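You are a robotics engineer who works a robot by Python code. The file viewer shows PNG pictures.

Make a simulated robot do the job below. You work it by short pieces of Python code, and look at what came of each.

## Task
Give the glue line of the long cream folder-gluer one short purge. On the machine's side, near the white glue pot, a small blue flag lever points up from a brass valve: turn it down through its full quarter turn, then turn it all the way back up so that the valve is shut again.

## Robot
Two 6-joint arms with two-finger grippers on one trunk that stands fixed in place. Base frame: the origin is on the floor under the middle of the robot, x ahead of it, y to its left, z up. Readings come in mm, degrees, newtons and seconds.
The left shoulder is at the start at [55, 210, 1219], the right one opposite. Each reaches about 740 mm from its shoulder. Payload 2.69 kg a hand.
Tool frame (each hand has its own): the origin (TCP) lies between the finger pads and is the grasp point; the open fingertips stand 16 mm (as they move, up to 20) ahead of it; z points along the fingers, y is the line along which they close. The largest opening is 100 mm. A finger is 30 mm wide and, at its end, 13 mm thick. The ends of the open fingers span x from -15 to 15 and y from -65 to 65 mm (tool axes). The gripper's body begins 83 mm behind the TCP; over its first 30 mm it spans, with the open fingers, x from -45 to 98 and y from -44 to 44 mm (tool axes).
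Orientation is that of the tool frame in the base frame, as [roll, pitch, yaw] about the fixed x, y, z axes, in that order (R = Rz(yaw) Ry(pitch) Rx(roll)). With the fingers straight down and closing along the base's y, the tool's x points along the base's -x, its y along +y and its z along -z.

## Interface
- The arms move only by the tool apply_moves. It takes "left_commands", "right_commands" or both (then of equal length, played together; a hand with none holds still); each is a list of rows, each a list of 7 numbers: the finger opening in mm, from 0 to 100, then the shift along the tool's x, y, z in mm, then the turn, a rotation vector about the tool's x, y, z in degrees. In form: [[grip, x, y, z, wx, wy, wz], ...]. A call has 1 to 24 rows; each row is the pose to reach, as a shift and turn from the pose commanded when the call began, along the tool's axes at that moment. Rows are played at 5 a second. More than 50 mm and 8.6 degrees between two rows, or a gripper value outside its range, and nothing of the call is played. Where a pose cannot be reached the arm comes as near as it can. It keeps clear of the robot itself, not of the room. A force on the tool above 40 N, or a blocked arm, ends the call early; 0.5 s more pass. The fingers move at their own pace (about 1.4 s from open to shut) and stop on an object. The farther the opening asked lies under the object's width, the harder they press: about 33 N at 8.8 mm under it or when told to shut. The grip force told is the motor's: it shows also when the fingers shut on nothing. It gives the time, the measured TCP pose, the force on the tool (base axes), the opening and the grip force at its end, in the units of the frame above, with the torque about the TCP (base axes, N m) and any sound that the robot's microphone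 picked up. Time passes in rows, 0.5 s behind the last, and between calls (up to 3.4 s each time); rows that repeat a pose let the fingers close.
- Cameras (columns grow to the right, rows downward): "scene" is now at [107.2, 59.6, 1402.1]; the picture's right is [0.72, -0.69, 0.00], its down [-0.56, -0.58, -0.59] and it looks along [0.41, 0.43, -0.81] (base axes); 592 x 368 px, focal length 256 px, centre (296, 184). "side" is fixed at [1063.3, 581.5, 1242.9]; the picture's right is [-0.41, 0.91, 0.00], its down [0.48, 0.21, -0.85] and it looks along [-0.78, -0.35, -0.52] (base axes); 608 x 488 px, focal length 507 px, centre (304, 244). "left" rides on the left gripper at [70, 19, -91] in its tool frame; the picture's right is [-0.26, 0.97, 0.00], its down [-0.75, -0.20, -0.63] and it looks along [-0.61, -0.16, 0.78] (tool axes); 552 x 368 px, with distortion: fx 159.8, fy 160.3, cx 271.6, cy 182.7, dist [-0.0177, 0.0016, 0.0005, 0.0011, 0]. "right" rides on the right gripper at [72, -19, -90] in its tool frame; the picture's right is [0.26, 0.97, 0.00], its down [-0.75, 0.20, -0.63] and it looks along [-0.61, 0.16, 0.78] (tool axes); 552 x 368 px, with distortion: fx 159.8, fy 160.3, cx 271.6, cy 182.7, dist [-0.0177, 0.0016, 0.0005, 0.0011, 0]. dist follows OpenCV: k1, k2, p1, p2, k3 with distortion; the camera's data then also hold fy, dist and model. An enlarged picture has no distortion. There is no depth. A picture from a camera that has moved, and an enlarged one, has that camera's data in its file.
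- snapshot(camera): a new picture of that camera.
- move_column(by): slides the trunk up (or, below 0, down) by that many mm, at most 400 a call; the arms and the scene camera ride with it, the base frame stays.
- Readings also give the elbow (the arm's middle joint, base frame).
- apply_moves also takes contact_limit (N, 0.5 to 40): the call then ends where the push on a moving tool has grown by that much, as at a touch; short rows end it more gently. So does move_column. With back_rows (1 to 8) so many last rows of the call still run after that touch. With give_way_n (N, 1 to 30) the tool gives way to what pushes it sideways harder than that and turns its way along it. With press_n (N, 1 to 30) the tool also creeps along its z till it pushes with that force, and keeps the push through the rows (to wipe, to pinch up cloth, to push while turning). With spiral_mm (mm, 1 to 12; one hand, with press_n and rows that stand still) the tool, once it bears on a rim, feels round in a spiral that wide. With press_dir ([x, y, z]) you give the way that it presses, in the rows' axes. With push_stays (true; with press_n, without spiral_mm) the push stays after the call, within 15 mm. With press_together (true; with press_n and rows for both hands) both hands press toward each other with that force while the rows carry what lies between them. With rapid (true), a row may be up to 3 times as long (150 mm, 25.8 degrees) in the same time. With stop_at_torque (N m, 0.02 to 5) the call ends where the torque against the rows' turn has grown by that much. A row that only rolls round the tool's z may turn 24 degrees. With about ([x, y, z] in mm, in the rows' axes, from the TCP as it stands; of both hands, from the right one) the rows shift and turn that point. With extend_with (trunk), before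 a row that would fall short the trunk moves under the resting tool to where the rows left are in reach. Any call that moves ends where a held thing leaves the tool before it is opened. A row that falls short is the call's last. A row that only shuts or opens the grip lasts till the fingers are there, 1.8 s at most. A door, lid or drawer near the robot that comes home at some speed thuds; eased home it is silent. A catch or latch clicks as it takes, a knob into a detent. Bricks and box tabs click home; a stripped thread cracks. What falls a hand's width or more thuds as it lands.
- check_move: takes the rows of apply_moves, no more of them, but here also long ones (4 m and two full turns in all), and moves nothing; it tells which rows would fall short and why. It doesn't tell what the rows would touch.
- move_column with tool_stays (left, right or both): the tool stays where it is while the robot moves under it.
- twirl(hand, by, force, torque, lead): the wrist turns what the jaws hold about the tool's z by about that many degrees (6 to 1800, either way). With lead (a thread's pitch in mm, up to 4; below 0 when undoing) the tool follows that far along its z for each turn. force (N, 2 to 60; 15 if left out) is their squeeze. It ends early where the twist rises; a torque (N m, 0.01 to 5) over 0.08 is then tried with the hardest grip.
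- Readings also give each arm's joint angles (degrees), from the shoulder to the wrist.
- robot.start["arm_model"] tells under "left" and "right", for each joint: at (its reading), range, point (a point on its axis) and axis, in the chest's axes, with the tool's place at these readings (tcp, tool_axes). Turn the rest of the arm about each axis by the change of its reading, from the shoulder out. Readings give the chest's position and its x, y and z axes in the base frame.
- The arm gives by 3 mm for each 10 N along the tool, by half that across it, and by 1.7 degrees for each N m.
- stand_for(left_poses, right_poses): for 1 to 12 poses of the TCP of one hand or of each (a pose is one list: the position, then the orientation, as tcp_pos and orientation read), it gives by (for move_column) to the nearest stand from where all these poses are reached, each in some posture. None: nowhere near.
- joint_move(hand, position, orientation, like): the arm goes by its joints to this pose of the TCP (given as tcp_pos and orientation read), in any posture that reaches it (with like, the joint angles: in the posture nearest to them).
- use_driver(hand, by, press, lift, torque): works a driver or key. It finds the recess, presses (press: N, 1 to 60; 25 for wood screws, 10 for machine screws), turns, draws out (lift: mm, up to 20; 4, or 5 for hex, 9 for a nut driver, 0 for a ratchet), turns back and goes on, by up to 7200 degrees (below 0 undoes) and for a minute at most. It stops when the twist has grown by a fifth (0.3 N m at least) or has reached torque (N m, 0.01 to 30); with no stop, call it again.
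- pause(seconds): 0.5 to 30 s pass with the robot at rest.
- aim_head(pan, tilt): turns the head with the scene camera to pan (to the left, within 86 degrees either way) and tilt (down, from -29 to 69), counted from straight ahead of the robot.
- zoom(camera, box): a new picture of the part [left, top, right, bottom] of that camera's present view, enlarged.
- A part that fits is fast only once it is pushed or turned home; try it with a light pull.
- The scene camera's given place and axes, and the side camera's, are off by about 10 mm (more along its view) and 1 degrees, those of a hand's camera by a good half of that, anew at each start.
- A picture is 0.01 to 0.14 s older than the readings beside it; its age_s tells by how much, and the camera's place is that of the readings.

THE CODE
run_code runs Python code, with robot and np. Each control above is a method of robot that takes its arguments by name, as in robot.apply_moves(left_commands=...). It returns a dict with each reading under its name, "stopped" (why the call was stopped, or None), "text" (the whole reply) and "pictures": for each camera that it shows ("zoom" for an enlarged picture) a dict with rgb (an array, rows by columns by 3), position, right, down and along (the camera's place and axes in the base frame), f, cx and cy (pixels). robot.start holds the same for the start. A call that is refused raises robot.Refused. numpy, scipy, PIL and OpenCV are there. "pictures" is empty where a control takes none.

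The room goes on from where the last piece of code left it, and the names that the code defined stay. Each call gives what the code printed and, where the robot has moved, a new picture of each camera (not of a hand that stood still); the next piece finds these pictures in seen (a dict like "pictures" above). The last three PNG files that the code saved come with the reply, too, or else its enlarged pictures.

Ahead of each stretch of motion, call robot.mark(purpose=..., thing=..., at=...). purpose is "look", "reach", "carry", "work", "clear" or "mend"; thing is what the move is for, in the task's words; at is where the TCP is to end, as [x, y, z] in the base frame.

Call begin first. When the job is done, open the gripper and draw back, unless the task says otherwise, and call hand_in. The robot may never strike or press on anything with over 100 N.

Request:
begin()

```text
The code runs in /workdir/runs/start0.
t: 0.0
left_tcp_pos: [176.7, 525.2, 860.4]
left_orientation: [-180.0, -0.1, -180.0]
left_ft_force: [0.2, -0.2, 0.8]
left_wrist_torque: [0.0, -0.02, -0.02]
left_grip_width: 99.9
left_finger_force: 0.1
left_joint angles: [-51.6, 92.5, 0.0, 89.7, -77.9, 41.6, 159.2]
left_elbow: [14.2, 498.7, 1236.6]
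right_tcp_pos: [467.3, -212.5, 764.6]
right_orientation: [180.0, -0.1, -180.0]
right_ft_force: [-0.9, 0.0, -0.5]
right_wrist_torque: [0.0, -0.03, 0.0]
right_grip_width: 100.0
right_finger_force: 0.1
right_joint angles: [26.4, -1.9, 0.0, 72.8, 0.0, -97.9, 8.3]
right_elbow: [223.9, -187.6, 966.0]
trunk travel left (down, up): [-770.0, 170.0]
chest position: [0.6, 0.3, 1212.9]
chest axes: [[1.0, 0.0, -0.0001], [0.0, 1.0, -0.0002], [0.0001, 0.0002, 1.0]]
head pan, tilt: [46.1, 53.7]
at 0 s; pictures: scene, right, left, side
```

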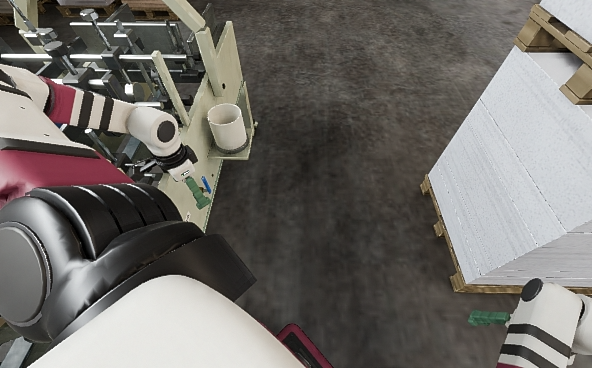

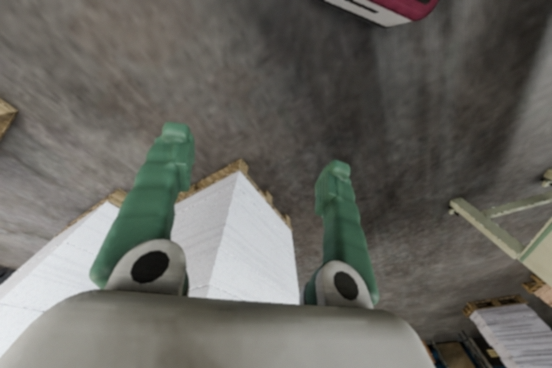

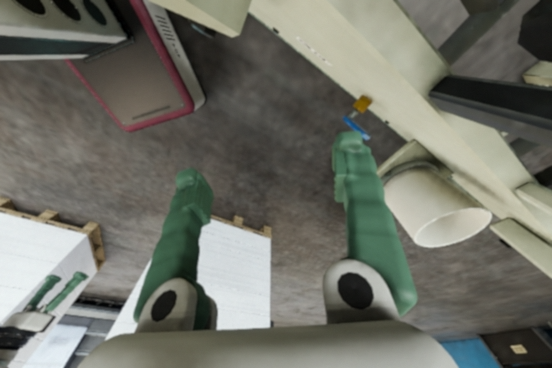

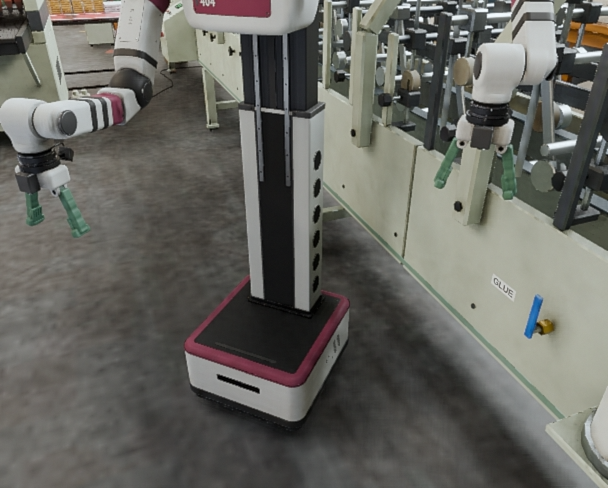

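```python
from PIL import Image
import json
S=robot.start
print(S.keys())
print(S['arm_model'])
for k,v in S['pictures'].items():
    print(k,{a:b for a,b in v.items() if a!='rgb'})
z1=robot.zoom(camera='side',box=[490,265,590,365])
z2=robot.zoom(camera='left',box=[315,80,395,160])
z3=robot.zoom(camera='scene',box=[170,155,240,225])
for z in (z1,z2,z3):
    p=z['pictures']['zoom']
    print(p['rgb'].shape,{a:b for a,b in p.items() if a!='rgb'})
```

```text
dict_keys(['stopped', 'text', 't', 'left_tcp_pos', 'left_orientation', 'left_ft_force', 'left_wrist_torque', 'left_grip_width', 'left_finger_force', 'left_joint angles', 'left_elbow', 'right_tcp_pos', 'right_orientation', 'right_ft_force', 'right_wrist_torque', 'right_grip_width', 'right_finger_force', 'right_joint angles', 'right_elbow', 'trunk travel left (down, up)', 'chest position', 'chest axes', 'head pan, tilt', 'pictures', 'arm_model'])
{'left': {'at': [-51.58, 92.53, 0.0, 89.73, -77.89, 41.6, 159.16], 'range': [[-66.0, 170.0], [-23.0, 147.0], [0.0, 0.0], [2.0, 144.0], [-164.0, 164.0], [-115.0, 115.0], [-172.0, 172.0]], 'point': [[69.9, 147.8, 0.1], [55.0, 209.9, 7.0], [37.9, 293.7, 18.7], [15.1, 495.5, 25.4], [56.3, 540.0, -27.1], [175.8, 524.6, -146.7], [175.8, 524.6, -201.7]], 'axis': [[0.0, -0.9553, -0.2957], [0.6215, 0.2316, -0.7484], [0.0, 0.0, 0.0], [-0.7579, -0.0641, -0.6493], [-0.6206, -0.2363, 0.7477], [-0.3558, 0.9346, 0.0], [-0.0002, -0.0001, 1.0]], 'slides': [False, False, False, False, False, False, False], 'tcp': [175.9, 524.7, -351.7], 'tool_axes': [[-1.0, 0.0, -0.0002], [0.0, 1.0, 0.0001], [0.0002, 0.0001, -1.0]]}, 'right': {'at': [26.37, -1.89, 0.0, 72.81, -0.03, -97.92, 8.35], 'range': [[-66.0, 170.0], [-23.0, 147.0], [0.0, 0.0], [2.0, 144.0], [-164.0, 164.0], [-115.0, 115.0], [-172.0, 172.0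]], 'point': [[69.9, -148.2, 0.0], [78.3, -211.9, 1.9], [114.6, -206.5, -76.2], [223.8, -190.4, -246.8], [301.3, -179.0, -263.7], [466.4, -212.3, -241.6], [466.4, -212.3, -296.6]], 'axis': [[0.0, -0.9554, 0.2954], [-0.8959, -0.1312, -0.4245], [0.0, 0.0, 0.0], [0.1452, -0.9894, -0.0006], [0.98, 0.1437, 0.138], [0.1451, -0.9894, -0.0001], [0.0001, 0.0001, -1.0]], 'slides': [False, False, False, False, False, False, False], 'tcp': [466.4, -212.3, -446.6], 'tool_axes': [[-1.0, 0.0001, -0.0001], [0.0001, 1.0, 0.0001], [0.0001, 0.0001, -1.0]]}}
scene {'position': array([ 107.2,   59.6, 1402.1]), 'right': array([ 7.209e-01, -6.930e-01,  1.000e-04]), 'down': array([-0.5584, -0.5809, -0.5922]), 'along': array([ 0.4105,  0.4269, -0.8058]), 'f': 255.9, 'cx': 296.0, 'cy': 184.0, 'age_s': 0.033}
right {'position': array([ 394.8, -231. ,  853.7]), 'right': array([-2.573e-01,  9.663e-01,  6.000e-04]), 'down': array([0.751 , 0.1996, 0.6294]), 'along': array([ 0.608 ,  0.1624, -0.7771]), 'f': 159.8, 'cx': 271.6, 'cy': 182.7, 'fy': 160.3, 'dist': array([-0.0177,  0.0016,  0.0005,  0.0011,  0.    ]), 'model': 'radial', 'age_s': 0.039}
left {'position': array([105.7, 544.9, 951.7]), 'right': array([2.583e-01, 9.661e-01, 1.000e-04]), 'down': array([ 0.75  , -0.2006,  0.6303]), 'along': array([ 0.609 , -0.1627, -0.7764]), 'f': 159.8, 'cx': 271.6, 'cy': 182.7, 'fy': 160.3, 'dist': array([-0.0177,  0.0016,  0.0005,  0.0011,  0.    ]), 'model': 'radial', 'age_s': 0.046}
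side {'position': array([1063.3,  581.5, 1242.9]), 'right': array([-0.4072,  0.9134,  0.    ]), 'down': array([ 0.4757,  0.2121, -0.8537]), 'along': array([-0.7797, -0.3476, -0.5208]), 'f': 507.3, 'cx': 304.0, 'cy': 244.0, 'age_s': 0.046}
(488, 608, 3) {'position': array([1063.3,  581.5, 1242.9]), 'right': array([-0.4072,  0.9134,  0.    ]), 'down': array([ 0.4757,  0.2121, -0.8537]), 'along': array([-0.7797, -0.3476, -0.5208]), 'f': 2475.6, 'cx': -847.7, 'cy': -102.5, 'age_s': 0.046}
(372, 552, 3) {'position': array([105.7, 544.9, 951.7]), 'right': array([2.583e-01, 9.661e-01, 1.000e-04]), 'down': array([ 0.75  , -0.2006,  0.6303]), 'along': array([ 0.609 , -0.1627, -0.7764]), 'f': 730.8, 'cx': -109.6, 'cy': 476.0, 'age_s': 0.046}
(368, 592, 3) {'position': array([ 107.2,   59.6, 1402.1]), 'right': array([ 7.209e-01, -6.930e-01,  1.000e-04]), 'down': array([-0.5584, -0.5809, -0.5922]), 'along': array([ 0.4105,  0.4269, -0.8058]), 'f': 1345.2, 'cx': 774.4, 'cy': 152.5, 'age_s': 0.033}
at 0 s; pictures: 002_zoom.png, 003_zoom.png, 004_zoom.png
```

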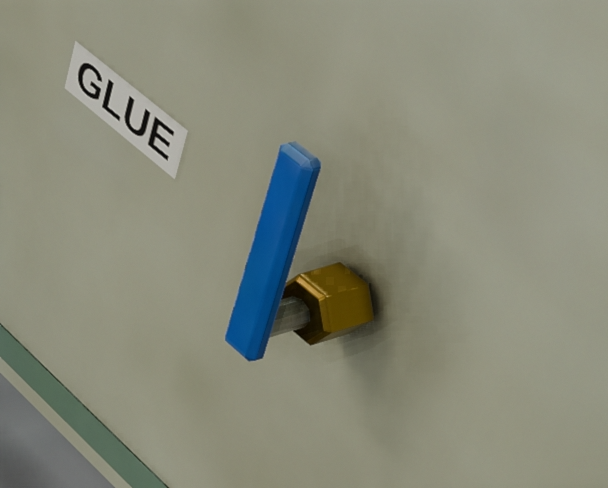

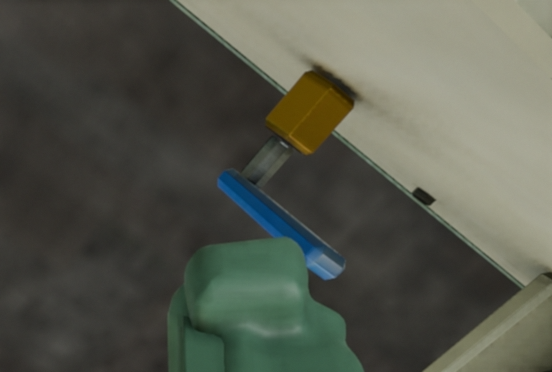

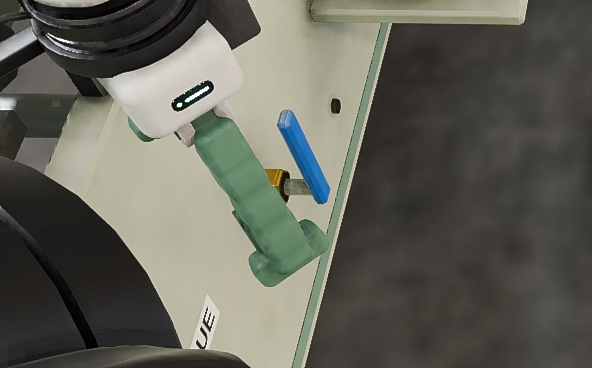

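```python
P1,P2,P3=[z['pictures']['zoom'] for z in (z1,z2,z3)]
def ray(p,u,v):
    d=p['right']*(u-p['cx'])/p['f']+p['down']*(v-p['cy'])/p.get('fy',p['f'])+p['along']
    return np.array(p['position'],float),d/np.linalg.norm(d)
def tri(*rays):
    A=np.zeros((3,3));b=np.zeros(3)
    for o,d in rays:
        M=np.eye(3)-np.outer(d,d);A+=M;b+=M@o
    x=np.linalg.solve(A,b)
    return x.round(1),[round(np.linalg.norm((np.eye(3)-np.outer(d,d))@(x-o)),1) for o,d in rays]
def proj(p,X):
    d=np.array(X)-p['position']
    z=d@p['along']
    return np.array([p['cx']+p['f']*(d@p['right'])/z,p['cy']+p.get('fy',p['f'])*(d@p['down'])/z])
print('top',tri(ray(P1,300,154),ray(P2,331,265),ray(P3,286,118)))
print('top',tri(ray(P1,300,154),ray(P2,331,265)))
print('bot',tri(ray(P1,246,348),ray(P2,230,180),ray(P3,322,197)))
print('stem@brass',tri(ray(P1,299,312),ray(P2,281,141),ray(P3,289,187)))
print('brass base',tri(ray(P1,352,292),ray(P2,331,88)))
print('bolt',tri(ray(P2,424,197),ray(P3,336,106)))
def onz(p,u,v,z):
    o,d=ray(p,u,v);return o+d*(z-o[2])/d[2]
sd=S['pictures']['side']
# green stripe
for z in (0,100,200,300):
    a=onz(sd,405,263,z);b=onz(sd,555,413,z);print(z,a.round(),b.round(),np.degrees(np.arctan2(*(b-a)[1::-1])))
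    a=onz(P3,301,360,z);b=onz(P3,384,28,z);print(z,a.round(),b.round(),np.degrees(np.arctan2(*(b-a)[1::-1])))
    a=onz(P2,172,2,z);b=onz(P2,520,286,z);print(z,a.round(),b.round(),np.degrees(np.arctan2(*(b-a)[1::-1])))
z4=robot.zoom(camera='side',box=[408,150,608,480])
z5=robot.zoom(camera='scene',box=[150,80,290,240])
z6=robot.zoom(camera='left',box=[250,0,552,270])
```

```text
top (array([249.5, 669.2, 704.1]), [np.float64(1.2), np.float64(1.9), np.float64(2.4)])
top (array([248.1, 668.6, 702.7]), [np.float64(0.4), np.float64(0.4)])
bot (array([248.3, 669.2, 612.1]), [np.float64(0.6), np.float64(3.7), np.float64(3.4)])
stem@brass (array([233.4, 684.9, 623. ]), [np.float64(0.2), np.float64(3.6), np.float64(3.5)])
brass base (array([214. , 701.8, 623.3]), [np.float64(1.2), np.float64(1.2)])
bolt (array([322.6, 807.3, 525.5]), [np.float64(3.0), np.float64(3.0)])
0 [-832.  227.    0.] [-207.  852.    0.] 44.97614287537787
0 [218. 968.   0.] [ 579. 1332.    0.] 45.21830162307915
0 [284. 818.   0.] [ 750. 1276.    0.] 44.49399886051057
100 [-680.  255.  100.] [-104.  830.  100.] 44.97614287537786
100 [210. 903. 100.] [ 546. 1242.  100.] 45.218301623079164
100 [265. 789. 100.] [ 682. 1199.  100.] 44.49399886051058
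200 [-527.  284.  200.] [ -2. 808. 200.] 44.97614287537786
200 [202. 838. 200.] [ 512. 1151.  200.] 45.21830162307915
200 [247. 760. 200.] [ 615. 1122.  200.] 44.49399886051058
300 [-375.  312.  300.] [100. 786. 300.] 44.97614287537787
300 [194. 774. 300.] [ 478. 1060.  300.] 45.21830162307917
300 [228. 732. 300.] [ 547. 1045.  300.] 44.49399886051058
at 0 s; pictures: 005_zoom.png, 006_zoom.png, 007_zoom.png
```

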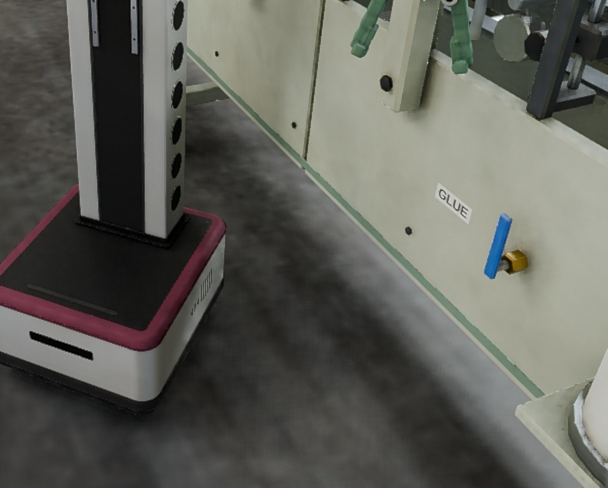

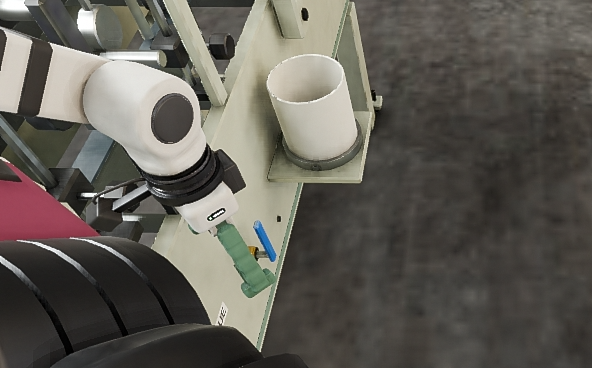

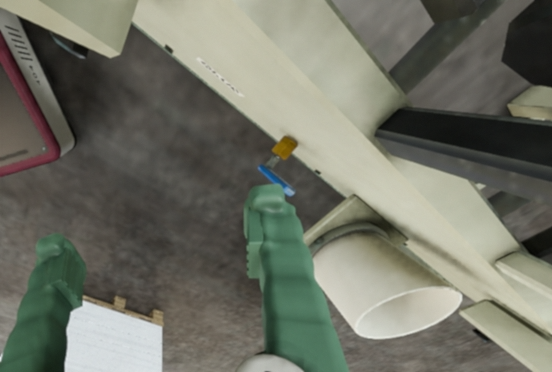

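```python
from scipy.spatial.transform import Rotation as Rot
from scipy.optimize import least_squares
AM=S['arm_model']['left']
at=np.array(AM['at']);rng=np.array(AM['range']);PT=np.array(AM['point']);AX=np.array(AM['axis'])
print(np.array(AM['tool_axes']))
def fk(q,chest):
    R=np.eye(3);t=np.zeros(3);pts=[]
    for i in range(7):
        pts.append(R@PT[i]+t+chest)
        if i==2: continue
        Ri=Rot.from_rotvec(AX[i]/np.linalg.norm(AX[i])*np.radians(q[i]-at[i])).as_matrix()
        t=t+R@(PT[i]-Ri@PT[i]);R=R@Ri
    return R@np.array(AM['tcp'])+t+chest,R@np.array(AM['tool_axes']).T,np.array(pts)
idx=[0,1,3,4,5,6]
def ik(p,R,chest,q0):
    def f(x):
        q=np.zeros(7);q[idx]=x
        a,b,_=fk(q,chest)
        return np.r_[a-p,200*Rot.from_matrix(b@R.T).as_rotvec()]
    x0=np.clip(np.array(q0)[idx],rng[idx,0]+.1,rng[idx,1]-.1)
    r=least_squares(f,x0,bounds=(rng[idx,0],rng[idx,1]))
    q=np.zeros(7);q[idx]=r.x
    return q,np.linalg.norm(r.fun)
C0=np.array(S['chest position'])
print(fk(at,C0))
n=np.array([1,-1,0])/2**.5;u=np.array([1,1,0])/2**.5;up=np.array([0,0,1.])
piv=np.array([248.5,669,622.])
wall=n@np.array([214,701.8,0])
print('wall',wall,'lever',n@piv-wall)
def Rtool(xdir):
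    z=-n;x=xdir/np.linalg.norm(xdir);return np.c_[x,np.cross(z,x),z]
np.set_printoptions(suppress=True,precision=1,linewidth=160)
rs=np.random.RandomState(0)
for dz in (-150,-200,-250,-300,-400,-500,-600):
    ch=C0+[0,0,dz];sols=[]
    for k in range(25):
        q,e=ik(piv+up*50,Rtool(up),ch,rs.uniform(rng[:,0],rng[:,1]+1e-9))
        if e<1 and not any(np.abs(q-s).max()<2 for s in sols): sols.append(q)
    for q in sols:
        pts=fk(q,ch)[2]
        print(dz,q,'elbow',pts[3],'wall d',round(n@pts[3]-wall))
```

```text
[[-1.e+00  0.e+00 -2.e-04]
 [ 0.e+00  1.e+00  1.e-04]
 [ 2.e-04  1.e-04 -1.e+00]]
(array([176.5, 525. , 861.2]), array([[-1.e+00,  0.e+00,  2.e-04],
       [ 0.e+00,  1.e+00,  1.e-04],
       [-2.e-04,  1.e-04, -1.e+00]]), array([[  70.5,  148.1, 1213. ],
       [  55.6,  210.2, 1219.9],
       [  38.5,  294. , 1231.6],
       [  15.7,  495.8, 1238.3],
       [  56.9,  540.3, 1185.8],
       [ 176.4,  524.9, 1066.2],
       [ 176.4,  524.9, 1011.2]]))
wall -344.9266878627978 lever 47.5882863738546
-250 [ 27.2  45.8   0.   35.2 137.1 104.6 104.4] elbow [219.3 406.  803.4] wall d 213
-300 [  22.    40.5    0.    35.2  -42.1 -104.9  -67.9] elbow [201.9 390.2 723.9] wall d 212
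-600 [ -47.9  140.4    0.    86.4   76.5 -107.8  -45.3] elbow [191.6 415.4 771.5] wall d 187
-600 [ -53.4  146.8    0.    55.1 -102.3   99.4  107.1] elbow [219.  395.8 769.3] wall d 220
at 0 s; pictures: none, as the robot has not moved
```

```python
z7=robot.zoom(camera='side',box=[308,0,608,244])
z8=robot.zoom(camera='scene',box=[0,0,290,200])
z9=robot.zoom(camera='side',box=[515,288,565,343])
```

```text
at 0 s; pictures: 008_zoom.png, 009_zoom.png, 010_zoom.png
```

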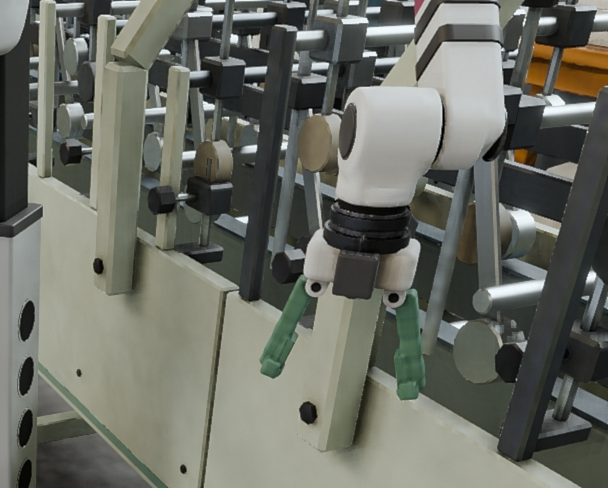

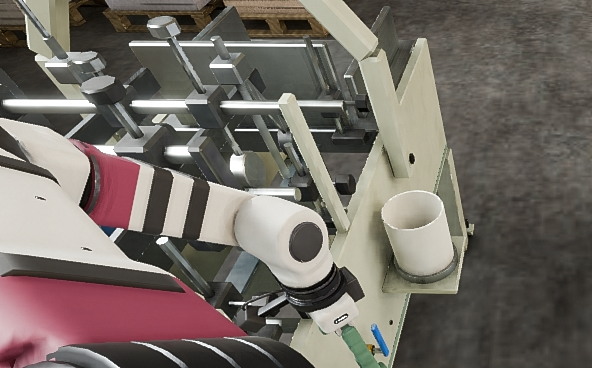

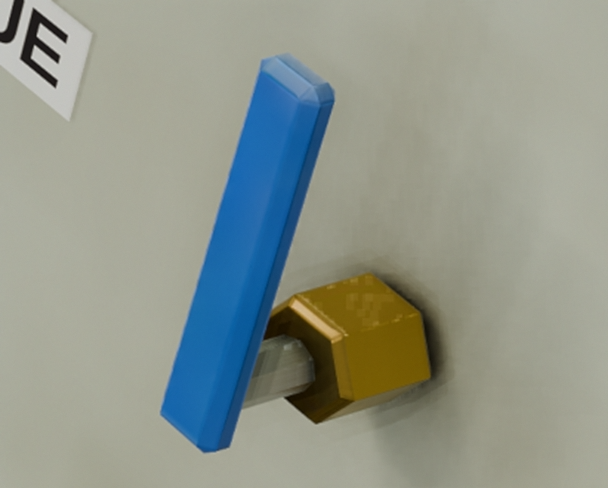

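```python
def grasp(a,sx,th,r=55,out=0):
    # a: tilt down, sx: +1 camera up; th: lever angle, + = counter-clockwise seen from the front (about +n)
    a=np.radians(a)
    z=-n*np.cos(a)-up*np.sin(a);x=sx*(up*np.cos(a)-n*np.sin(a))
    R=np.c_[x,np.cross(z,x),z]
    Q=Rot.from_rotvec(n*np.radians(th)).as_matrix()
    return piv+Q@(up*r-z*out),Q@R
print(Rot.from_rotvec(n*np.pi/2).apply(up))
def margin(q): return np.min(np.minimum(q-rng[:,0],rng[:,1]-q)[idx])
def track(a,sx,ch,q,ths,r=55):
    m=1e9;w=1e9
    for th in ths:
        q2,e=ik(*grasp(a,sx,th,r),ch,q)
        if e>1 or np.abs(q2-q).max()>50: return -abs(th),q,w
        q=q2;m=min(m,margin(q));w=min(w,n@fk(q,ch)[2][3]-wall)
    return round(m,1),q,round(w)
import time;t0=time.time()
seeds=[at,[27,46,0,35,137,105,104],[22,40,0,35,-42,-105,-68],[22,40,0,35,-42,-105,110],[27,46,0,35,137,105,-76],[-20,90,0,50,-130,100,100],[-20,90,0,50,-130,100,-80],[-20,90,0,50,50,-100,100],[-20,90,0,50,50,-100,-80]]
for a in (0,15,30,45):
  for sx in (1,-1):
    for dz in (-100,-150,-200,-250,-300,-350):
        ch=C0+[0,0,dz];sols=[]
        for s in seeds:
            q,e=ik(*grasp(a,sx,0),ch,s)
            if e<1 and not any(np.abs(q-s).max()<2 for s in sols): sols.append(q)
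        for q in sols:
            m1=track(a,sx,ch,q,np.arange(15,91,15));m2=track(a,sx,ch,q,-np.arange(15,91,15))
            print(a,sx,dz,q.round(),'m',round(margin(q)),'wd',round(n@fk(q,ch)[2][3]-wall),'| ccw',m1[0],m1[2],'| cw',m2[0],m2[2])
print(time.time()-t0)
```

```text
[-0.7 -0.7  0. ]
0 1 -250 [ 26.  46.   0.  39. 138. 106. 103.] m 9 wd 206 | ccw -45 173.24846165764944 | cw -15 1000000000.0
0 1 -300 [  21.   41.    0.   37.  -42. -106.  -69.] m 9 wd 208 | ccw 1.6 178 | cw -30 230.34572234734748
0 1 -350 [  18.   46.    0.   51.  -41. -112.  -79.] m 3 wd 183 | ccw -15 1000000000.0 | cw -60 198.63571450271846
0 -1 -250 [ 44.  45.   0.   3. 131.  91. -64.] m 1 wd 268 | ccw -15 1000000000.0 | cw -15 1000000000.0
0 -1 -250 [ 26.  46.   0.  39. 138. 106. -77.] m 9 wd 206 | ccw -45 173.5212156861015 | cw -15 1000000000.0
0 -1 -300 [  21.   41.    0.   37.  -42. -106.  111.] m 9 wd 209 | ccw -75 178.23738886059 | cw -30 230.737039413955
0 -1 -350 [  18.   46.    0.   51.  -41. -112.  101.] m 3 wd 183 | ccw -15 1000000000.0 | cw -60 198.86729280287173
15 1 -200 [ 43.  47.   0.   2. 145.  82. 115.] m 0 wd 258 | ccw -15 1000000000.0 | cw -15 1000000000.0
15 1 -200 [ 33.  37.   0.   6. -33. -84. -54.] m 4 wd 265 | ccw 17.4 183 | cw -15 1000000000.0
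15 1 -250 [ 19.  54.   0.  56. 159. 111. 100.] m 4 wd 159 | ccw -30 133.73068646338254 | cw -30 203.3516009697816
15 1 -250 [  20.   41.    0.   41.  -28. -103.  -67.] m 12 wd 205 | ccw 8.3 155 | cw -30 268.87717485709277
15 1 -300 [  17.   46.    0.   55.  -25. -112.  -74.] m 3 wd 179 | ccw 0.7 131 | cw -30 213.78628681916385
15 -1 -200 [ 34.  37.   0.   4. -33. -83. 127.] m 2 wd 268 | ccw -60 183.53572685682715 | cw -15 1000000000.0
15 -1 -200 [ 43.  47.   0.   2. 145.  82. -65.] m 0 wd 258 | ccw -15 1000000000.0 | cw -15 1000000000.0
15 -1 -250 [ 19.  54.   0.  56. 159. 111. -80.] m 4 wd 159 | ccw -30 133.9665898272456 | cw -30 203.88022571024607
15 -1 -250 [  20.   41.    0.   41.  -28. -103.  113.] m 12 wd 205 | ccw -60 155.11473639392352 | cw -30 268.89387729184585
15 -1 -300 [  17.   46.    0.   55.  -25. -112.  106.] m 3 wd 180 | ccw -75 131.59226538309164 | cw -30 214.09072743705946
30 1 -150 [ 39.  49.   0.   2. 161.  72. 111.] m 0 wd 239 | ccw -15 1000000000.0 | cw -15 1000000000.0
30 1 -150 [ 32.  38.   0.   7. -20. -75. -57.] m 5 wd 258 | ccw -90 157.57135424559422 | cw -15 1000000000.0
30 1 -200 [ 18.  42.   0.  45. -12. -98. -65.] m 17 wd 193 | ccw 14.5 130 | cw -15 1000000000.0
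30 1 -250 [  15.   47.    0.   59.   -8. -109.  -69.] m 6 wd 166 | ccw 5.4 106 | cw -30 226.44488312138895
30 -1 -150 [ 32.  38.   0.   7. -20. -75. 123.] m 5 wd 258 | ccw -60 157.7151744121531 | cw -15 1000000000.0
30 -1 -150 [ 39.  49.   0.   3. 161.  73. -69.] m 1 wd 238 | ccw -15 1000000000.0 | cw -15 1000000000.0
30 -1 -200 [ 18.  42.   0.  44. -12. -98. 115.] m 17 wd 193 | ccw -60 129.6443074730032 | cw -15 1000000000.0
30 -1 -250 [  15.   47.    0.   59.   -8. -109.  111.] m 6 wd 166 | ccw -75 105.66912876446185 | cw -30 226.92627626900253
45 1 -150 [ 16.  44.   0.  45.   3. -90. -65.] m 25 wd 180 | ccw 24.5 105 | cw -15 1000000000.0
45 1 -200 [  12.   64.    0.   52. -161.   97.  105.] m 3 wd 116 | ccw -45 51.504353295866565 | cw -15 1000000000.0
45 1 -200 [  11.   50.    0.   60.    9. -102.  -65.] m 13 wd 147 | ccw 15.1 78 | cw -15 1000000000.0
45 1 -250 [  10.   70.    0.   60. -155.  103.  105.] m 9 wd 98 | ccw -45 39.46075964473516 | cw -15 1000000000.0
45 1 -250 [   9.   56.    0.   71.   16. -110.  -65.] m 5 wd 124 | ccw 7.7 52 | cw -30 202.27453171191377
45 1 -300 [  10.   77.    0.   64. -149.  108.  104.] m 7 wd 87 | ccw -60 26.569851898956756 | cw -15 1000000000.0
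45 1 -350 [  11.   84.    0.   66. -144.  112.  103.] m 3 wd 81 | ccw -45 52.36173062067758 | cw -15 1000000000.0
45 -1 -150 [ 16.  44.   0.  44.   3. -90. 115.] m 25 wd 180 | ccw -60 105.13491506175427 | cw -15 1000000000.0
45 -1 -200 [  11.   50.    0.   60.    9. -102.  115.] m 13 wd 148 | ccw -60 78.10684704004592 | cw -15 1000000000.0
45 -1 -200 [  12.   64.    0.   52. -161.   97.  -75.] m 3 wd 116 | ccw -45 51.65208817675807 | cw -15 1000000000.0
45 -1 -250 [   9.   56.    0.   71.   16. -110.  115.] m 5 wd 124 | ccw -60 51.934374134849804 | cw -30 202.7273793460999
45 -1 -250 [  10.   70.    0.   60. -155.  103.  -75.] m 9 wd 98 | ccw -45 39.582459315707524 | cw -15 1000000000.0
45 -1 -300 [  10.   77.    0.   64. -149.  108.  -76.] m 7 wd 87 | ccw -60 26.628303902215123 | cw -15 1000000000.0
45 -1 -350 [  11.   84.    0.   66. -144.  112.  -77.] m 3 wd 81 | ccw -75 27.833680799629235 | cw -15 1000000000.0
39.63294577598572
at 0 s; pictures: none, as the robot has not moved
```

```python
def pose6(p,R): return list(map(float,np.r_[p,Rot.from_matrix(R).as_euler('xyz',degrees=True)]))
for a in (0,10,20,30):
  for r in (30,45):
    for nm,ths in (('ccw',(0,30,60,90)),('cw',(0,-30,-60,-90)),('both',(-90,-60,-30,0,30,60,90))):
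        o=robot.stand_for(left_poses=[pose6(*grasp(a,1,t,r)) for t in ths])
        print(a,r,nm,o['text'] if isinstance(o,dict) else o)
for a in (0,5,10):
  for r in (25,35,45):
    for dz in (-275,-300,-325,-350,-375):
        ch=C0+[0,0,dz]
        q,e=ik(*grasp(a,1,0,r),ch,[22,40,0,35,-42,-105,-68])
        if e>1: continue
        m1=track(a,1,ch,q,np.arange(15,91,15),r);m2=track(a,1,ch,q,-np.arange(15,91,15),r)
        print(a,r,dz,q.round(),'m',round(margin(q)),'| ccw',m1[0],m1[1].round(),'| cw',m2[0],m2[1].round())
```

```text
solution.py:74: UserWarning: Gimbal lock detected. Setting third angle to zero since it is not possible to uniquely determine all angles.
0 30 ccw by: -600.0
0 30 cw by: -600.0
0 30 both by: -600.0
0 45 ccw by: None
0 45 cw by: -600.0
0 45 both by: None
10 30 ccw by: None
10 30 cw by: None
10 30 both by: None
10 45 ccw by: -500.0
10 45 cw by: None
10 45 both by: None
20 30 ccw by: -500.0
20 30 cw by: None
20 30 both by: None
20 45 ccw by: -500.0
20 45 cw by: None
20 45 both by: None
30 30 ccw by: -300.0
30 30 cw by: None
30 30 both by: None
30 45 ccw by: -300.0
30 45 cw by: None
30 45 both by: None
0 25 -300 [  26.   38.    0.   23.  -43. -100.  -61.] m 15 | ccw 10.4 [  20.   36.    0.   31.  -42. -103.   30.] | cw -30 [ 30.  38.   0.  14. -44. -96. -73.]
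0 25 -325 [  22.   41.    0.   35.  -42. -105.  -68.] m 10 | ccw 6.0 [  17.   38.    0.   41.  -42. -108.   24.] | cw -60 [  33.   40.    0.   13.  -45.  -95. -105.]
0 25 -350 [  20.   43.    0.   43.  -41. -109.  -73.] m 6 | ccw 2.5 [  14.   40.    0.   49.  -41. -112.   19.] | cw 0.0 [  39.   41.    0.    2.  -47.  -91. -147.]
0 25 -375 [  19.   45.    0.   50.  -41. -112.  -78.] m 3 | ccw -60 [  14.   45.    0.   56.  -40. -115.  -33.] | cw 5.1 [  29.   43.    0.   25.  -44. -100. -158.]
0 35 -275 [ 32.  37.   0.   9. -45. -93. -54.] m 7 | ccw 12.0 [  21.   34.    0.   24.  -42. -100.   35.] | cw -15 [ 32.  37.   0.   9. -45. -93. -54.]
0 35 -300 [  24.   39.    0.   29.  -43. -102.  -64.] m 13 | ccw 7.1 [  16.   36.    0.   37.  -42. -106.   28.] | cw -30 [ 29.  39.   0.  19. -44. -98. -76.]
0 35 -325 [  21.   41.    0.   39.  -42. -107.  -70.] m 8 | ccw 3.2 [  14.   38.    0.   46.  -41. -110.   23.] | cw -60 [  39.   41.    0.    2.  -47.  -91. -102.]
0 35 -350 [  19.   44.    0.   46.  -41. -110.  -75.] m 5 | ccw 0.0 [  12.   40.    0.   54.  -41. -114.   18.] | cw -75 [  35.   42.    0.   13.  -45.  -95. -123.]
0 35 -375 [  18.   46.    0.   52.  -41. -113.  -79.] m 2 | ccw -30 [  16.   46.    0.   56.  -40. -115.  -65.] | cw 4.7 [  37.   43.    0.   11.  -46.  -94. -153.]
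0 45 -275 [ 27.  38.   0.  20. -43. -98. -60.] m 17 | ccw 8.4 [  17.   33.    0.   31.  -42. -103.   33.] | cw -15 [ 27.  38.   0.  20. -43. -98. -60.]
0 45 -300 [  23.   40.    0.   33.  -42. -104.  -67.] m 11 | ccw 4.2 [  13.   35.    0.   43.  -42. -108.   27.] | cw -30 [ 28.  40.   0.  22. -44. -99. -78.]
0 45 -325 [  20.   42.    0.   42.  -42. -108.  -72.] m 7 | ccw 0.7 [  11.   38.    0.   51.  -41. -112.   22.] | cw -45 [ 30.  42.   0.  22. -44. -99. -96.]
0 45 -350 [  19.   45.    0.   48.  -41. -111.  -77.] m 4 | ccw -30 [  16.   45.    0.   54.  -41. -114.  -63.] | cw -60 [  32.   43.    0.   21.  -45.  -98. -113.]
0 45 -375 [  18.   47.    0.   54.  -41. -114.  -81.] m 1 | ccw -15 [  18.   47.    0.   54.  -41. -114.  -81.] | cw -90 [  42.   44.    0.    2.  -48.  -90. -136.]
5 25 -275 [ 28.  38.   0.  19. -39. -96. -59.] m 17 | ccw 13.8 [ 18.  34.   0.  29. -45. -98.  33.] | cw -15 [ 28.  38.   0.  19. -39. -96. -59.]
5 25 -300 [  23.   40.    0.   33.  -38. -102.  -66.] m 13 | ccw 9.3 [  14.   36.    0.   41.  -44. -103.   27.] | cw -30 [ 28.  40.   0.  23. -39. -99. -78.]
5 25 -325 [  20.   42.    0.   42.  -37. -107.  -71.] m 8 | ccw 5.6 [  12.   38.    0.   50.  -43. -107.   22.] | cw -45 [  30.   41.    0.   23.  -39. -100.  -95.]
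5 25 -350 [  19.   44.    0.   49.  -36. -111.  -75.] m 4 | ccw 2.3 [  10.   40.    0.   57.  -42. -110.   17.] | cw -60 [  31.   43.    0.   23.  -40. -102. -112.]
5 25 -375 [  18.   47.    0.   54.  -36. -114.  -79.] m 1 | ccw -30 [  15.   47.    0.   59.  -35. -115.  -65.] | cw -90 [  40.   43.    0.    6.  -44.  -96. -138.]
5 35 -275 [ 25.  38.   0.  26. -39. -99. -62.] m 16 | ccw 10.6 [  14.   33.    0.   36.  -44. -101.   32.] | cw -15 [ 25.  38.   0.  26. -39. -99. -62.]
5 35 -300 [  22.   41.    0.   37.  -37. -104.  -68.] m 11 | ccw 6.6 [  11.   35.    0.   46.  -44. -105.   26.] | cw -30 [  27.   40.    0.   26.  -39. -100.  -80.]
5 35 -325 [  20.   43.    0.   45.  -37. -108.  -72.] m 7 | ccw 3.1 [   9.   38.    0.   54.  -43. -109.   21.] | cw -45 [  31.   42.    0.   23.  -39. -100.  -96.]
5 35 -350 [  18.   45.    0.   51.  -36. -112.  -77.] m 3 | ccw 0.0 [   8.   40.    0.   61.  -42. -112.   16.] | cw -60 [  35.   43.    0.   18.  -41.  -99. -112.]
5 35 -375 [  18.   48.    0.   56.  -35. -115.  -81.] m 0 | ccw -15 [  18.   48.    0.   56.  -35. -115.  -81.] | cw -75 [  38.   45.    0.   13.  -43.  -98. -127.]
5 45 -275 [  23.   39.    0.   31.  -38. -101.  -64.] m 14 | ccw 7.8 [  12.   33.    0.   41.  -44. -103.   30.] | cw -30 [ 35.  39.   0.   7. -41. -92. -72.]
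5 45 -300 [  21.   41.    0.   41.  -37. -106.  -70.] m 9 | ccw 4.1 [   9.   35.    0.   50.  -44. -107.   25.] | cw -30 [  27.   41.    0.   28.  -38. -101.  -81.]
5 45 -325 [  19.   44.    0.   48.  -36. -110.  -74.] m 5 | ccw 0.7 [   7.   37.    0.   58.  -43. -111.   20.] | cw -45 [  32.   43.    0.   21.  -40. -100.  -97.]
5 45 -350 [  18.   46.    0.   53.  -36. -113.  -78.] m 2 | ccw -15 [  18.   46.    0.   53.  -36. -113.  -78.] | cw -60 [  40.   44.    0.    9.  -43.  -95. -110.]
10 25 -275 [ 23.  39.   0.  31. -34. -99. -63.] m 16 | ccw 12.6 [ 12.  33.   0.  40. -47. -98.  30.] | cw -30 [ 37.  39.   0.   4. -37. -89. -71.]
10 25 -300 [  21.   41.    0.   41.  -32. -105.  -68.] m 10 | ccw 8.4 [   9.   35.    0.   49.  -45. -102.   25.] | cw -30 [  27.   41.    0.   29.  -33. -101.  -80.]
10 25 -325 [  19.   43.    0.   48.  -31. -109.  -72.] m 6 | ccw 4.7 [   7.   38.    0.   57.  -44. -105.   20.] | cw -45 [  32.   42.    0.   23.  -35. -101.  -96.]
10 25 -350 [  18.   46.    0.   54.  -31. -112.  -76.] m 3 | ccw 1.3 [   6.   40.    0.   63.  -43. -109.   16.] | cw -60 [  38.   44.    0.   13.  -37.  -99. -110.]
10 35 -275 [  22.   40.    0.   35.  -33. -102.  -66.] m 13 | ccw 9.9 [   9.   33.    0.   44.  -46. -100.   29.] | cw -30 [ 32.  40.   0.  15. -35. -94. -75.]
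10 35 -300 [  20.   42.    0.   44.  -32. -106.  -70.] m 9 | ccw 6.0 [   7.   35.    0.   53.  -45. -104.   24.] | cw -30 [  27.   42.    0.   31.  -33. -102.  -82.]
10 35 -325 [  18.   44.    0.   51.  -31. -110.  -74.] m 5 | ccw 2.4 [   5.   37.    0.   60.  -44. -107.   19.] | cw -45 [  33.   43.    0.   21.  -35. -100.  -97.]
10 35 -350 [  17.   47.    0.   56.  -30. -114.  -78.] m 1 | ccw -15 [  17.   47.    0.   56.  -30. -114.  -78.] | cw -45 [  30.   45.    0.   32.  -34. -106. -102.]
10 45 -275 [  21.   41.    0.   39.  -33. -104.  -67.] m 11 | ccw 7.4 [   7.   32.    0.   49.  -46. -102.   28.] | cw -30 [ 31.  40.   0.  19. -35. -96. -78.]
10 45 -300 [  19.   43.    0.   47.  -32. -108.  -72.] m 7 | ccw 3.6 [   5.   35.    0.   57.  -46. -105.   23.] | cw -30 [  27.   43.    0.   32.  -33. -103.  -84.]
10 45 -325 [  18.   45.    0.   53.  -31. -112.  -75.] m 3 | ccw 0.2 [   3.   37.    0.   64.  -45. -109.   19.] | cw -45 [  35.   44.    0.   20.  -36. -100.  -97.]
10 45 -350 [  17.   48.    0.   58.  -30. -115.  -79.] m 0 | ccw -15 [  17.   48.    0.   58.  -30. -115.  -79.] | cw -45 [  31.   46.    0.   31.  -34. -105. -103.]
at 0 s; pictures: scene, side
```

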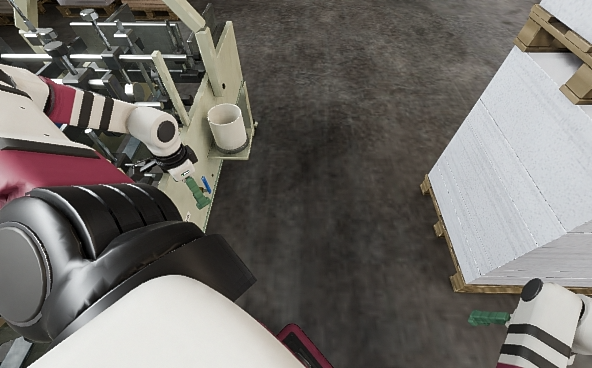

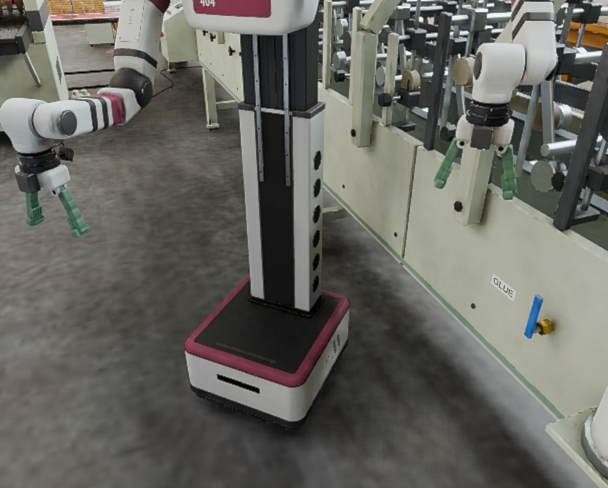

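```python
import warnings;warnings.filterwarnings('ignore')
t0=time.time()
seeds2=[at,[-50,140,0,55,-102,99,107],[-20,110,0,60,-130,100,100],[-48,140,0,86,76,-107,-45],[-20,110,0,60,50,-100,-70]]
for a in (0,15,30,45):
    for dz in (-400,-450,-500,-550,-600,-650):
        ch=C0+[0,0,dz];sols=[]
        for s in seeds2:
            q,e=ik(*grasp(a,1,0,40),ch,s)
            if e<1 and not any(np.abs(q-s).max()<2 for s in sols): sols.append(q)
        for q in sols:
            m1=track(a,1,ch,q,np.arange(15,91,15),40);m2=track(a,1,ch,q,-np.arange(15,91,15),40)
            print(a,dz,q.round(),'m',round(margin(q)),'wd',round(n@fk(q,ch)[2][3]-wall),'| ccw',m1[0],m1[1].round(),min(m1[2],999),'| cw',m2[0],m2[1].round())
print(time.time()-t0)
for a in (30,40,45,55):
    for ths in ((0,),(45,),(90,),(0,30,60,90)):
        print(a,ths,robot.stand_for(left_poses=[pose6(*grasp(a,1,t,50)) for t in ths])['text'])
```

```text
0 -550 [ -60.  146.    0.   87.   85. -100.  -36.] m 1 wd 216 | ccw 3.2 [ -59.  144.    0.  101.   85. -102.   67.] 193 | cw -15 [ -60.  146.    0.   87.   85. -100.  -36.]
0 -600 [ -55.  147.    0.   56. -101.   99.  109.] m 0 wd 221 | ccw -60 [ -47.  144.    0.   68. -106.  104.  161.] 201.57228499773302 | cw -15 [ -55.  147.    0.   56. -101.   99.  109.]
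0 -600 [ -50.  141.    0.   87.   78. -107.  -44.] m 6 wd 191 | ccw -60 [ -42.  135.    0.   98.   74. -115.    7.] 160.37139684655196 | cw -45 [ -58.  146.    0.   78.   83. -100.  -77.]
0 -650 [ -47.  146.    0.   53. -107.  101.  100.] m 1 wd 214 | ccw -75 [ -36.  141.    0.   70. -113.  110.  169.] 182.31182834552564 | cw -15 [ -47.  146.    0.   53. -107.  101.  100.]
0 -650 [ -42.  139.    0.   84.   72. -111.  -53.] m 4 wd 176 | ccw -30 [ -38.  136.    0.   88.   70. -115.  -37.] 162.0754564553427 | cw -75 [ -59.  147.    0.   68.   83.  -98. -116.]
15 -500 [-64. 147.   0.  55. -83.  87. 116.] m 0 wd 221 | ccw -45 [-53. 142.   0.  75. -97.  88. 157.] 196.6796429408234 | cw -15 [-64. 147.   0.  55. -83.  87. 116.]
15 -500 [-59. 145.   0.  87.  93. -88. -36.] m 2 wd 214 | ccw 3.1 [-63. 140.   0. 114.  69. -99.  80.] 143 | cw -15 [-59. 145.   0.  87.  93. -88. -36.]
15 -550 [-54. 144.   0.  55. -90.  93. 109.] m 3 wd 207 | ccw -60 [ -36.  135.    0.   83. -111.  100.  168.] 156.02417316316664 | cw -15 [-54. 144.   0.  55. -90.  93. 109.]
15 -550 [-48. 141.   0.  87.  88. -97. -42.] m 6 wd 189 | ccw -45 [ -32.  126.    0.  105.   69. -111.   -7.] 117.84765035675176 | cw -30 [-59. 147.   0.  76.  97. -93. -62.]
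15 -600 [-46. 143.   0.  52. -95.  97. 101.] m 4 wd 200 | ccw -75 [ -16.  125.    0.   91. -128.  114.  172.] 109.46545003986844 | cw -30 [-58. 147.   0.  38. -87.  97.  81.]
15 -600 [ -40.  139.    0.   84.   84. -103.  -50.] m 8 wd 175 | ccw -30 [ -29.  131.    0.   94.   74. -111.  -33.] 135.75498699305265 | cw -30 [-51. 145.   0.  73.  93. -98. -69.]
15 -650 [-41. 144.   0.  46. -98. 100.  92.] m 3 wd 201 | ccw -60 [ -11.  130.    0.   81. -125.  113.  145.] 119.42054921455906 | cw -15 [-41. 144.   0.  46. -98. 100.  92.]
15 -650 [ -35.  139.    0.   79.   81. -106.  -59.] m 8 wd 173 | ccw -30 [ -24.  132.    0.   89.   71. -113.  -42.] 135.11885656089575 | cw -30 [ -47.  145.    0.   66.   90. -102.  -78.]
30 -450 [-64. 142.   0.  56. -73.  79. 114.] m 2 wd 198 | ccw -60 [ -14.  104.    0.  100. -138.  109.  165.] 59.47122422023506 | cw -15 [-64. 142.   0.  56. -73.  79. 114.]
30 -450 [-58. 143.   0.  87. 100. -77. -37.] m 4 wd 202 | ccw -90 [ -62.  127.    0.  122.   45. -100.   67.] 56.91870172399149 | cw -15 [-58. 143.   0.  87. 100. -77. -37.]
30 -500 [-53. 139.   0.  55. -80.  86. 109.] m 8 wd 184 | ccw -45 [ -15.  117.    0.   88. -121.  104.  146.] 84.90105407719142 | cw -15 [-53. 139.   0.  55. -80.  86. 109.]
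30 -500 [-46. 138.   0.  87.  95. -87. -43.] m 9 wd 175 | ccw -30 [ -28.  121.    0.  102.   74. -102.  -24.] 101.48392361806128 | cw -15 [-46. 138.   0.  87.  95. -87. -43.]
30 -550 [-44. 138.   0.  52. -85.  92. 102.] m 9 wd 176 | ccw -30 [ -25.  130.    0.   70. -103.   97.  123.] 130.55371857848073 | cw -30 [-65. 144.   0.  30. -69.  95.  77.]
30 -550 [-37. 136.   0.  85.  92. -95. -49.] m 11 wd 160 | ccw -30 [ -14.  116.    0.  100.   68. -114.  -34.] 83.24857511434902 | cw -30 [-58. 147.   0.  64. 110. -91. -73.]
30 -600 [-39. 140.   0.  46. -88.  97.  93.] m 7 wd 178 | ccw -30 [ -19.  132.    0.   65. -105.  101.  114.] 131.6505280526651 | cw -30 [-64. 145.   0.  19. -71. 100.  66.]
30 -600 [ -32.  137.    0.   79.   91. -100.  -57.] m 10 wd 160 | ccw -15 [ -32.  137.    0.   79.   91. -100.  -57.] 999 | cw -30 [-54. 147.   0.  57. 109. -96. -81.]
30 -650 [-39. 142.   0.  36. -87. 100.  82.] m 5 wd 191 | ccw -45 [   8.  123.    0.   76. -127.  114.  118.] 88.56264476275072 | cw -15 [-39. 142.   0.  36. -87. 100.  82.]
30 -650 [ -31.  140.    0.   70.   93. -102.  -67.] m 7 wd 174 | ccw -30 [ -10.  127.    0.   88.   74. -113.  -49.] 109.91108509859743 | cw -15 [ -31.  140.    0.   70.   93. -102.  -67.]
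45 -400 [  12.   88.    0.   67. -141.  115.  101.] m 0 wd 79 | ccw -30 [  -9.  100.    0.   80. -123.   99.  128.] 57.30449827049824 | cw -15 [  12.   88.    0.   67. -141.  115.  101.]
45 -400 [-65. 137.   0.  56. -62.  69. 109.] m 1 wd 171 | ccw -30 [-45. 127.   0.  75. -90.  69. 136.] 124.9839227778993 | cw -15 [-65. 137.   0.  56. -62.  69. 109.]
45 -400 [-59. 139.   0.  86. 107. -65. -42.] m 7 wd 184 | ccw -30 [-32. 111.   0. 105.  69. -88. -20.] 68.85127408140147 | cw -15 [-59. 139.   0.  86. 107. -65. -42.]
45 -450 [-52. 133.   0.  55. -71.  79. 106.] m 14 wd 154 | ccw -15 [-52. 133.   0.  55. -71.  79. 106.] 999 | cw -15 [-52. 133.   0.  55. -71.  79. 106.]
45 -450 [-44. 133.   0.  87. 100. -78. -45.] m 14 wd 151 | ccw -15 [-44. 133.   0.  87. 100. -78. -45.] 999 | cw -15 [-44. 133.   0.  87. 100. -78. -45.]
45 -500 [-42. 132.   0.  53. -77.  87. 101.] m 15 wd 145 | ccw -15 [-42. 132.   0.  53. -77.  87. 101.] 999 | cw -15 [-42. 132.   0.  53. -77.  87. 101.]
45 -500 [-33. 129.   0.  85.  97. -89. -50.] m 18 wd 132 | ccw -15 [-33. 129.   0.  85.  97. -89. -50.] 999 | cw -15 [-33. 129.   0.  85.  97. -89. -50.]
45 -550 [-36. 133.   0.  47. -79.  94.  93.] m 14 wd 148 | ccw -15 [-36. 133.   0.  47. -79.  94.  93.] 999 | cw -15 [-36. 133.   0.  47. -79.  94.  93.]
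45 -550 [-27. 131.   0.  80.  97. -96. -57.] m 16 wd 133 | ccw -15 [-27. 131.   0.  80.  97. -96. -57.] 999 | cw -15 [-27. 131.   0.  80.  97. -96. -57.]
45 -600 [-36. 136.   0.  37. -78.  98.  84.] m 11 wd 162 | ccw -30 [   4.  121.    0.   64. -112.  108.  104.] 87.96220947034863 | cw -15 [-36. 136.   0.  37. -78.  98.  84.]
45 -600 [-27. 135.   0.  71. 100. -98. -65.] m 12 wd 151 | ccw -15 [-27. 135.   0.  71. 100. -98. -65.] 999 | cw -15 [-27. 135.   0.  71. 100. -98. -65.]
45 -650 [-45. 141.   0.  17. -72. 102.  69.] m 6 wd 187 | ccw -30 [  -7.  132.    0.   52. -100.  102.   97.] 120.0219525441938 | cw -15 [-45. 141.   0.  17. -72. 102.  69.]
45 -650 [-33. 142.   0.  56. 107. -99. -77.] m 5 wd 182 | ccw -30 [   4.  122.    0.   84.   76. -114.  -55.] 90.05549441526011 | cw -15 [-33. 142.   0.  56. 107. -99. -77.]
10.158641338348389
30 (0,) by: -500.0
30 (45,) by: -300.0
30 (90,) by: -300.0
30 (0, 30, 60, 90) by: None
40 (0,) by: -400.0
40 (45,) by: -200.0
40 (90,) by: -300.0
40 (0, 30, 60, 90) by: -400.0
45 (0,) by: -400.0
45 (45,) by: -200.0
45 (90,) by: -300.0
45 (0, 30, 60, 90) by: -200.0
55 (0,) by: -400.0
55 (45,) by: -200.0
55 (90,) by: -300.0
55 (0, 30, 60, 90) by: -300.0
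at 0 s; pictures: scene, side
```

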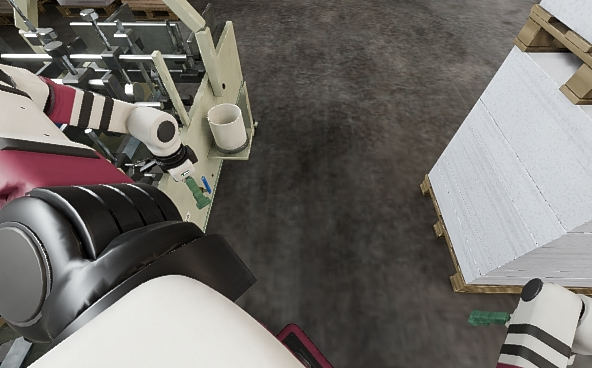

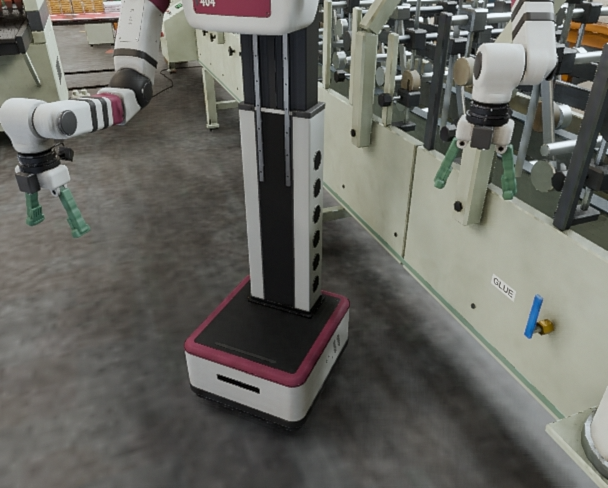

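```python
A=30;DZ=-200
pg,Rg=grasp(A,1,0,55)
pre=pg+n*45+up*30
ch=C0+[0,0,DZ]
qpre,e=ik(pre,Rg,ch,[18,42,0,45,-12,-98,-65]);print(pre,qpre,e)
qg,e=ik(pg,Rg,ch,qpre);print(pg,qg,e)
for th in (30,60,90,95):
    qg,e=ik(*grasp(A,1,th,55),ch,qg);print(th,qg,round(e,2))
def W(p): return np.array([u@(p-piv),n@p-wall,p[2]]).round()
body=np.array([[0,65,16],[0,-65,16],[98,0,-100],[-45,0,-100],[0,44,-100],[0,-44,-100]])
print('cols: along wall, from wall, z')
for s in np.linspace(0,1,11):
    q=at+(qpre-at)*s
    p,R,pts=fk(q,C0)
    bp=p+body@R.T
    line=np.linalg.norm(np.cross(p-fk(at,C0)[0],(pre-[0,0,DZ])-fk(at,C0)[0]))/np.linalg.norm((pre-[0,0,DZ])-fk(at,C0)[0])
    print(round(s,1),'tcp',W(p),'minwall',round((bp@n-wall).min()),'wrist',W(pts[5]),'elbow',W(pts[3]),'z',R[:,2].round(1),'off',round(line))
# obstacles
L=S['pictures']['left'];sc=S['pictures']['scene']
import cv2
def rayd(p,u_,v_):
    K=np.array([[p['f'],0,p['cx']],[0,p.get('fy',p['f']),p['cy']],[0,0,1]])
    x,y=cv2.undistortPoints(np.array([[[u_,v_]]],float),K,np.array(p.get('dist',np.zeros(5)),float))[0,0]
    d=p['right']*x+p['down']*y+p['along'];return np.array(p['position'],float),d/np.linalg.norm(d)
def onwall(p,u_,v_,off=0):
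    o,d=rayd(p,u_,v_);return o+d*((wall+off-n@o)/(n@d))
print('post bottom',W(onwall(sd,481,223)),'wall top',W(onwall(sd,555,228)))
print('post corner',W(tri(rayd(sd,472,225),rayd(L,237,36))[0]))
print('shelf corner',W(tri(rayd(sd,546,428),rayd(sc,248,159))[0]))
print('pot rim',W(tri(rayd(L,452,227),rayd(sc,224,114))[0]))
print('pallet',onz(sc,421,190,0),onz(sc,455,292,0),onz(sc,590,295,0))
```

```text
[280.3 637.2 707. ] [  20.6   40.7    0.    52.9  -14.7 -108.4  -67.6] 2.7734903068694387e-13
[248.5 669.  677. ] [ 18.2  42.2   0.   44.6 -12.4 -98.1 -65.4] 2.8949080052362252e-12
30 [  0.   39.    0.   71.1 -20.1 -98.2 -35.8] 0.0
60 [ -6.7  31.5   0.   69.1 -40.2 -88.3  -2.3] 0.0
90 [ -1.9  25.9   0.   44.  -61.1 -82.1  42.4] 0.0
95 [  0.7  25.4   0.   36.6 -64.1 -81.9  51.4] 0.0
cols: along wall, from wall, z
0.0 tcp [-153.   98.  861.] minwall 29 wrist [-153.   98. 1066.] elbow [-287.    5. 1238.] z [ 0.  0. -1.] off 0
0.1 tcp [-69. 149. 879.] minwall 47 wrist [-133.  101. 1068.] elbow [-292.    1. 1213.] z [ 0.4  0.1 -0.9] off 54
0.2 tcp [  9. 175. 921.] minwall 60 wrist [-115.  104. 1068.] elbow [-294.    1. 1185.] z [ 0.7  0.2 -0.7] off 83
0.3 tcp [ 73. 172. 972.] minwall 57 wrist [ -98.  109. 1065.] elbow [-293.    7. 1156.] z [ 0.8  0.4 -0.5] off 92
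0.4 tcp [ 117.  144. 1017.] minwall 39 wrist [ -81.  116. 1060.] elbow [-289.   20. 1127.] z [ 0.8  0.6 -0.2] off 91
0.5 tcp [ 138.  102. 1042.] minwall 18 wrist [ -65.  127. 1053.] elbow [-282.   38. 1099.] z [ 0.6  0.8 -0.1] off 91
0.6 tcp [ 138.   59. 1042.] minwall 10 wrist [ -50.  142. 1043.] elbow [-273.   62. 1074.] z [ 0.4  0.9 -0. ] off 94
0.7 tcp [ 119.   30. 1019.] minwall 10 wrist [ -35.  164. 1033.] elbow [-263.   92. 1053.] z [ 0.1  1.  -0.1] off 93
0.8 tcp [ 87.  24. 980.] minwall 1 wrist [ -21.  192. 1023.] elbow [-252.  126. 1036.] z [-0.2  1.  -0.2] off 78
0.9 tcp [ 46.  46. 938.] minwall 28 wrist [  -9.  228. 1015.] elbow [-242.  165. 1026.] z [-0.4  0.8 -0.4] off 48
1.0 tcp [ -0.  93. 907.] minwall 79 wrist [  -0.  270. 1010.] elbow [-233.  207. 1021.] z [-0.6  0.6 -0.5] off 0
post bottom [-229.   -0.  722.] wall top [-49.   0. 805.]
post corner [-223.   35.  729.]
shelf corner [173. 167. 613.]
pot rim [271.  84. 760.]
pallet [1389.4  187.5    0. ] [ 934.3 -270.9    0. ] [1422.2 -760.2    0. ]
at 0 s; pictures: none, as the robot has not moved
```

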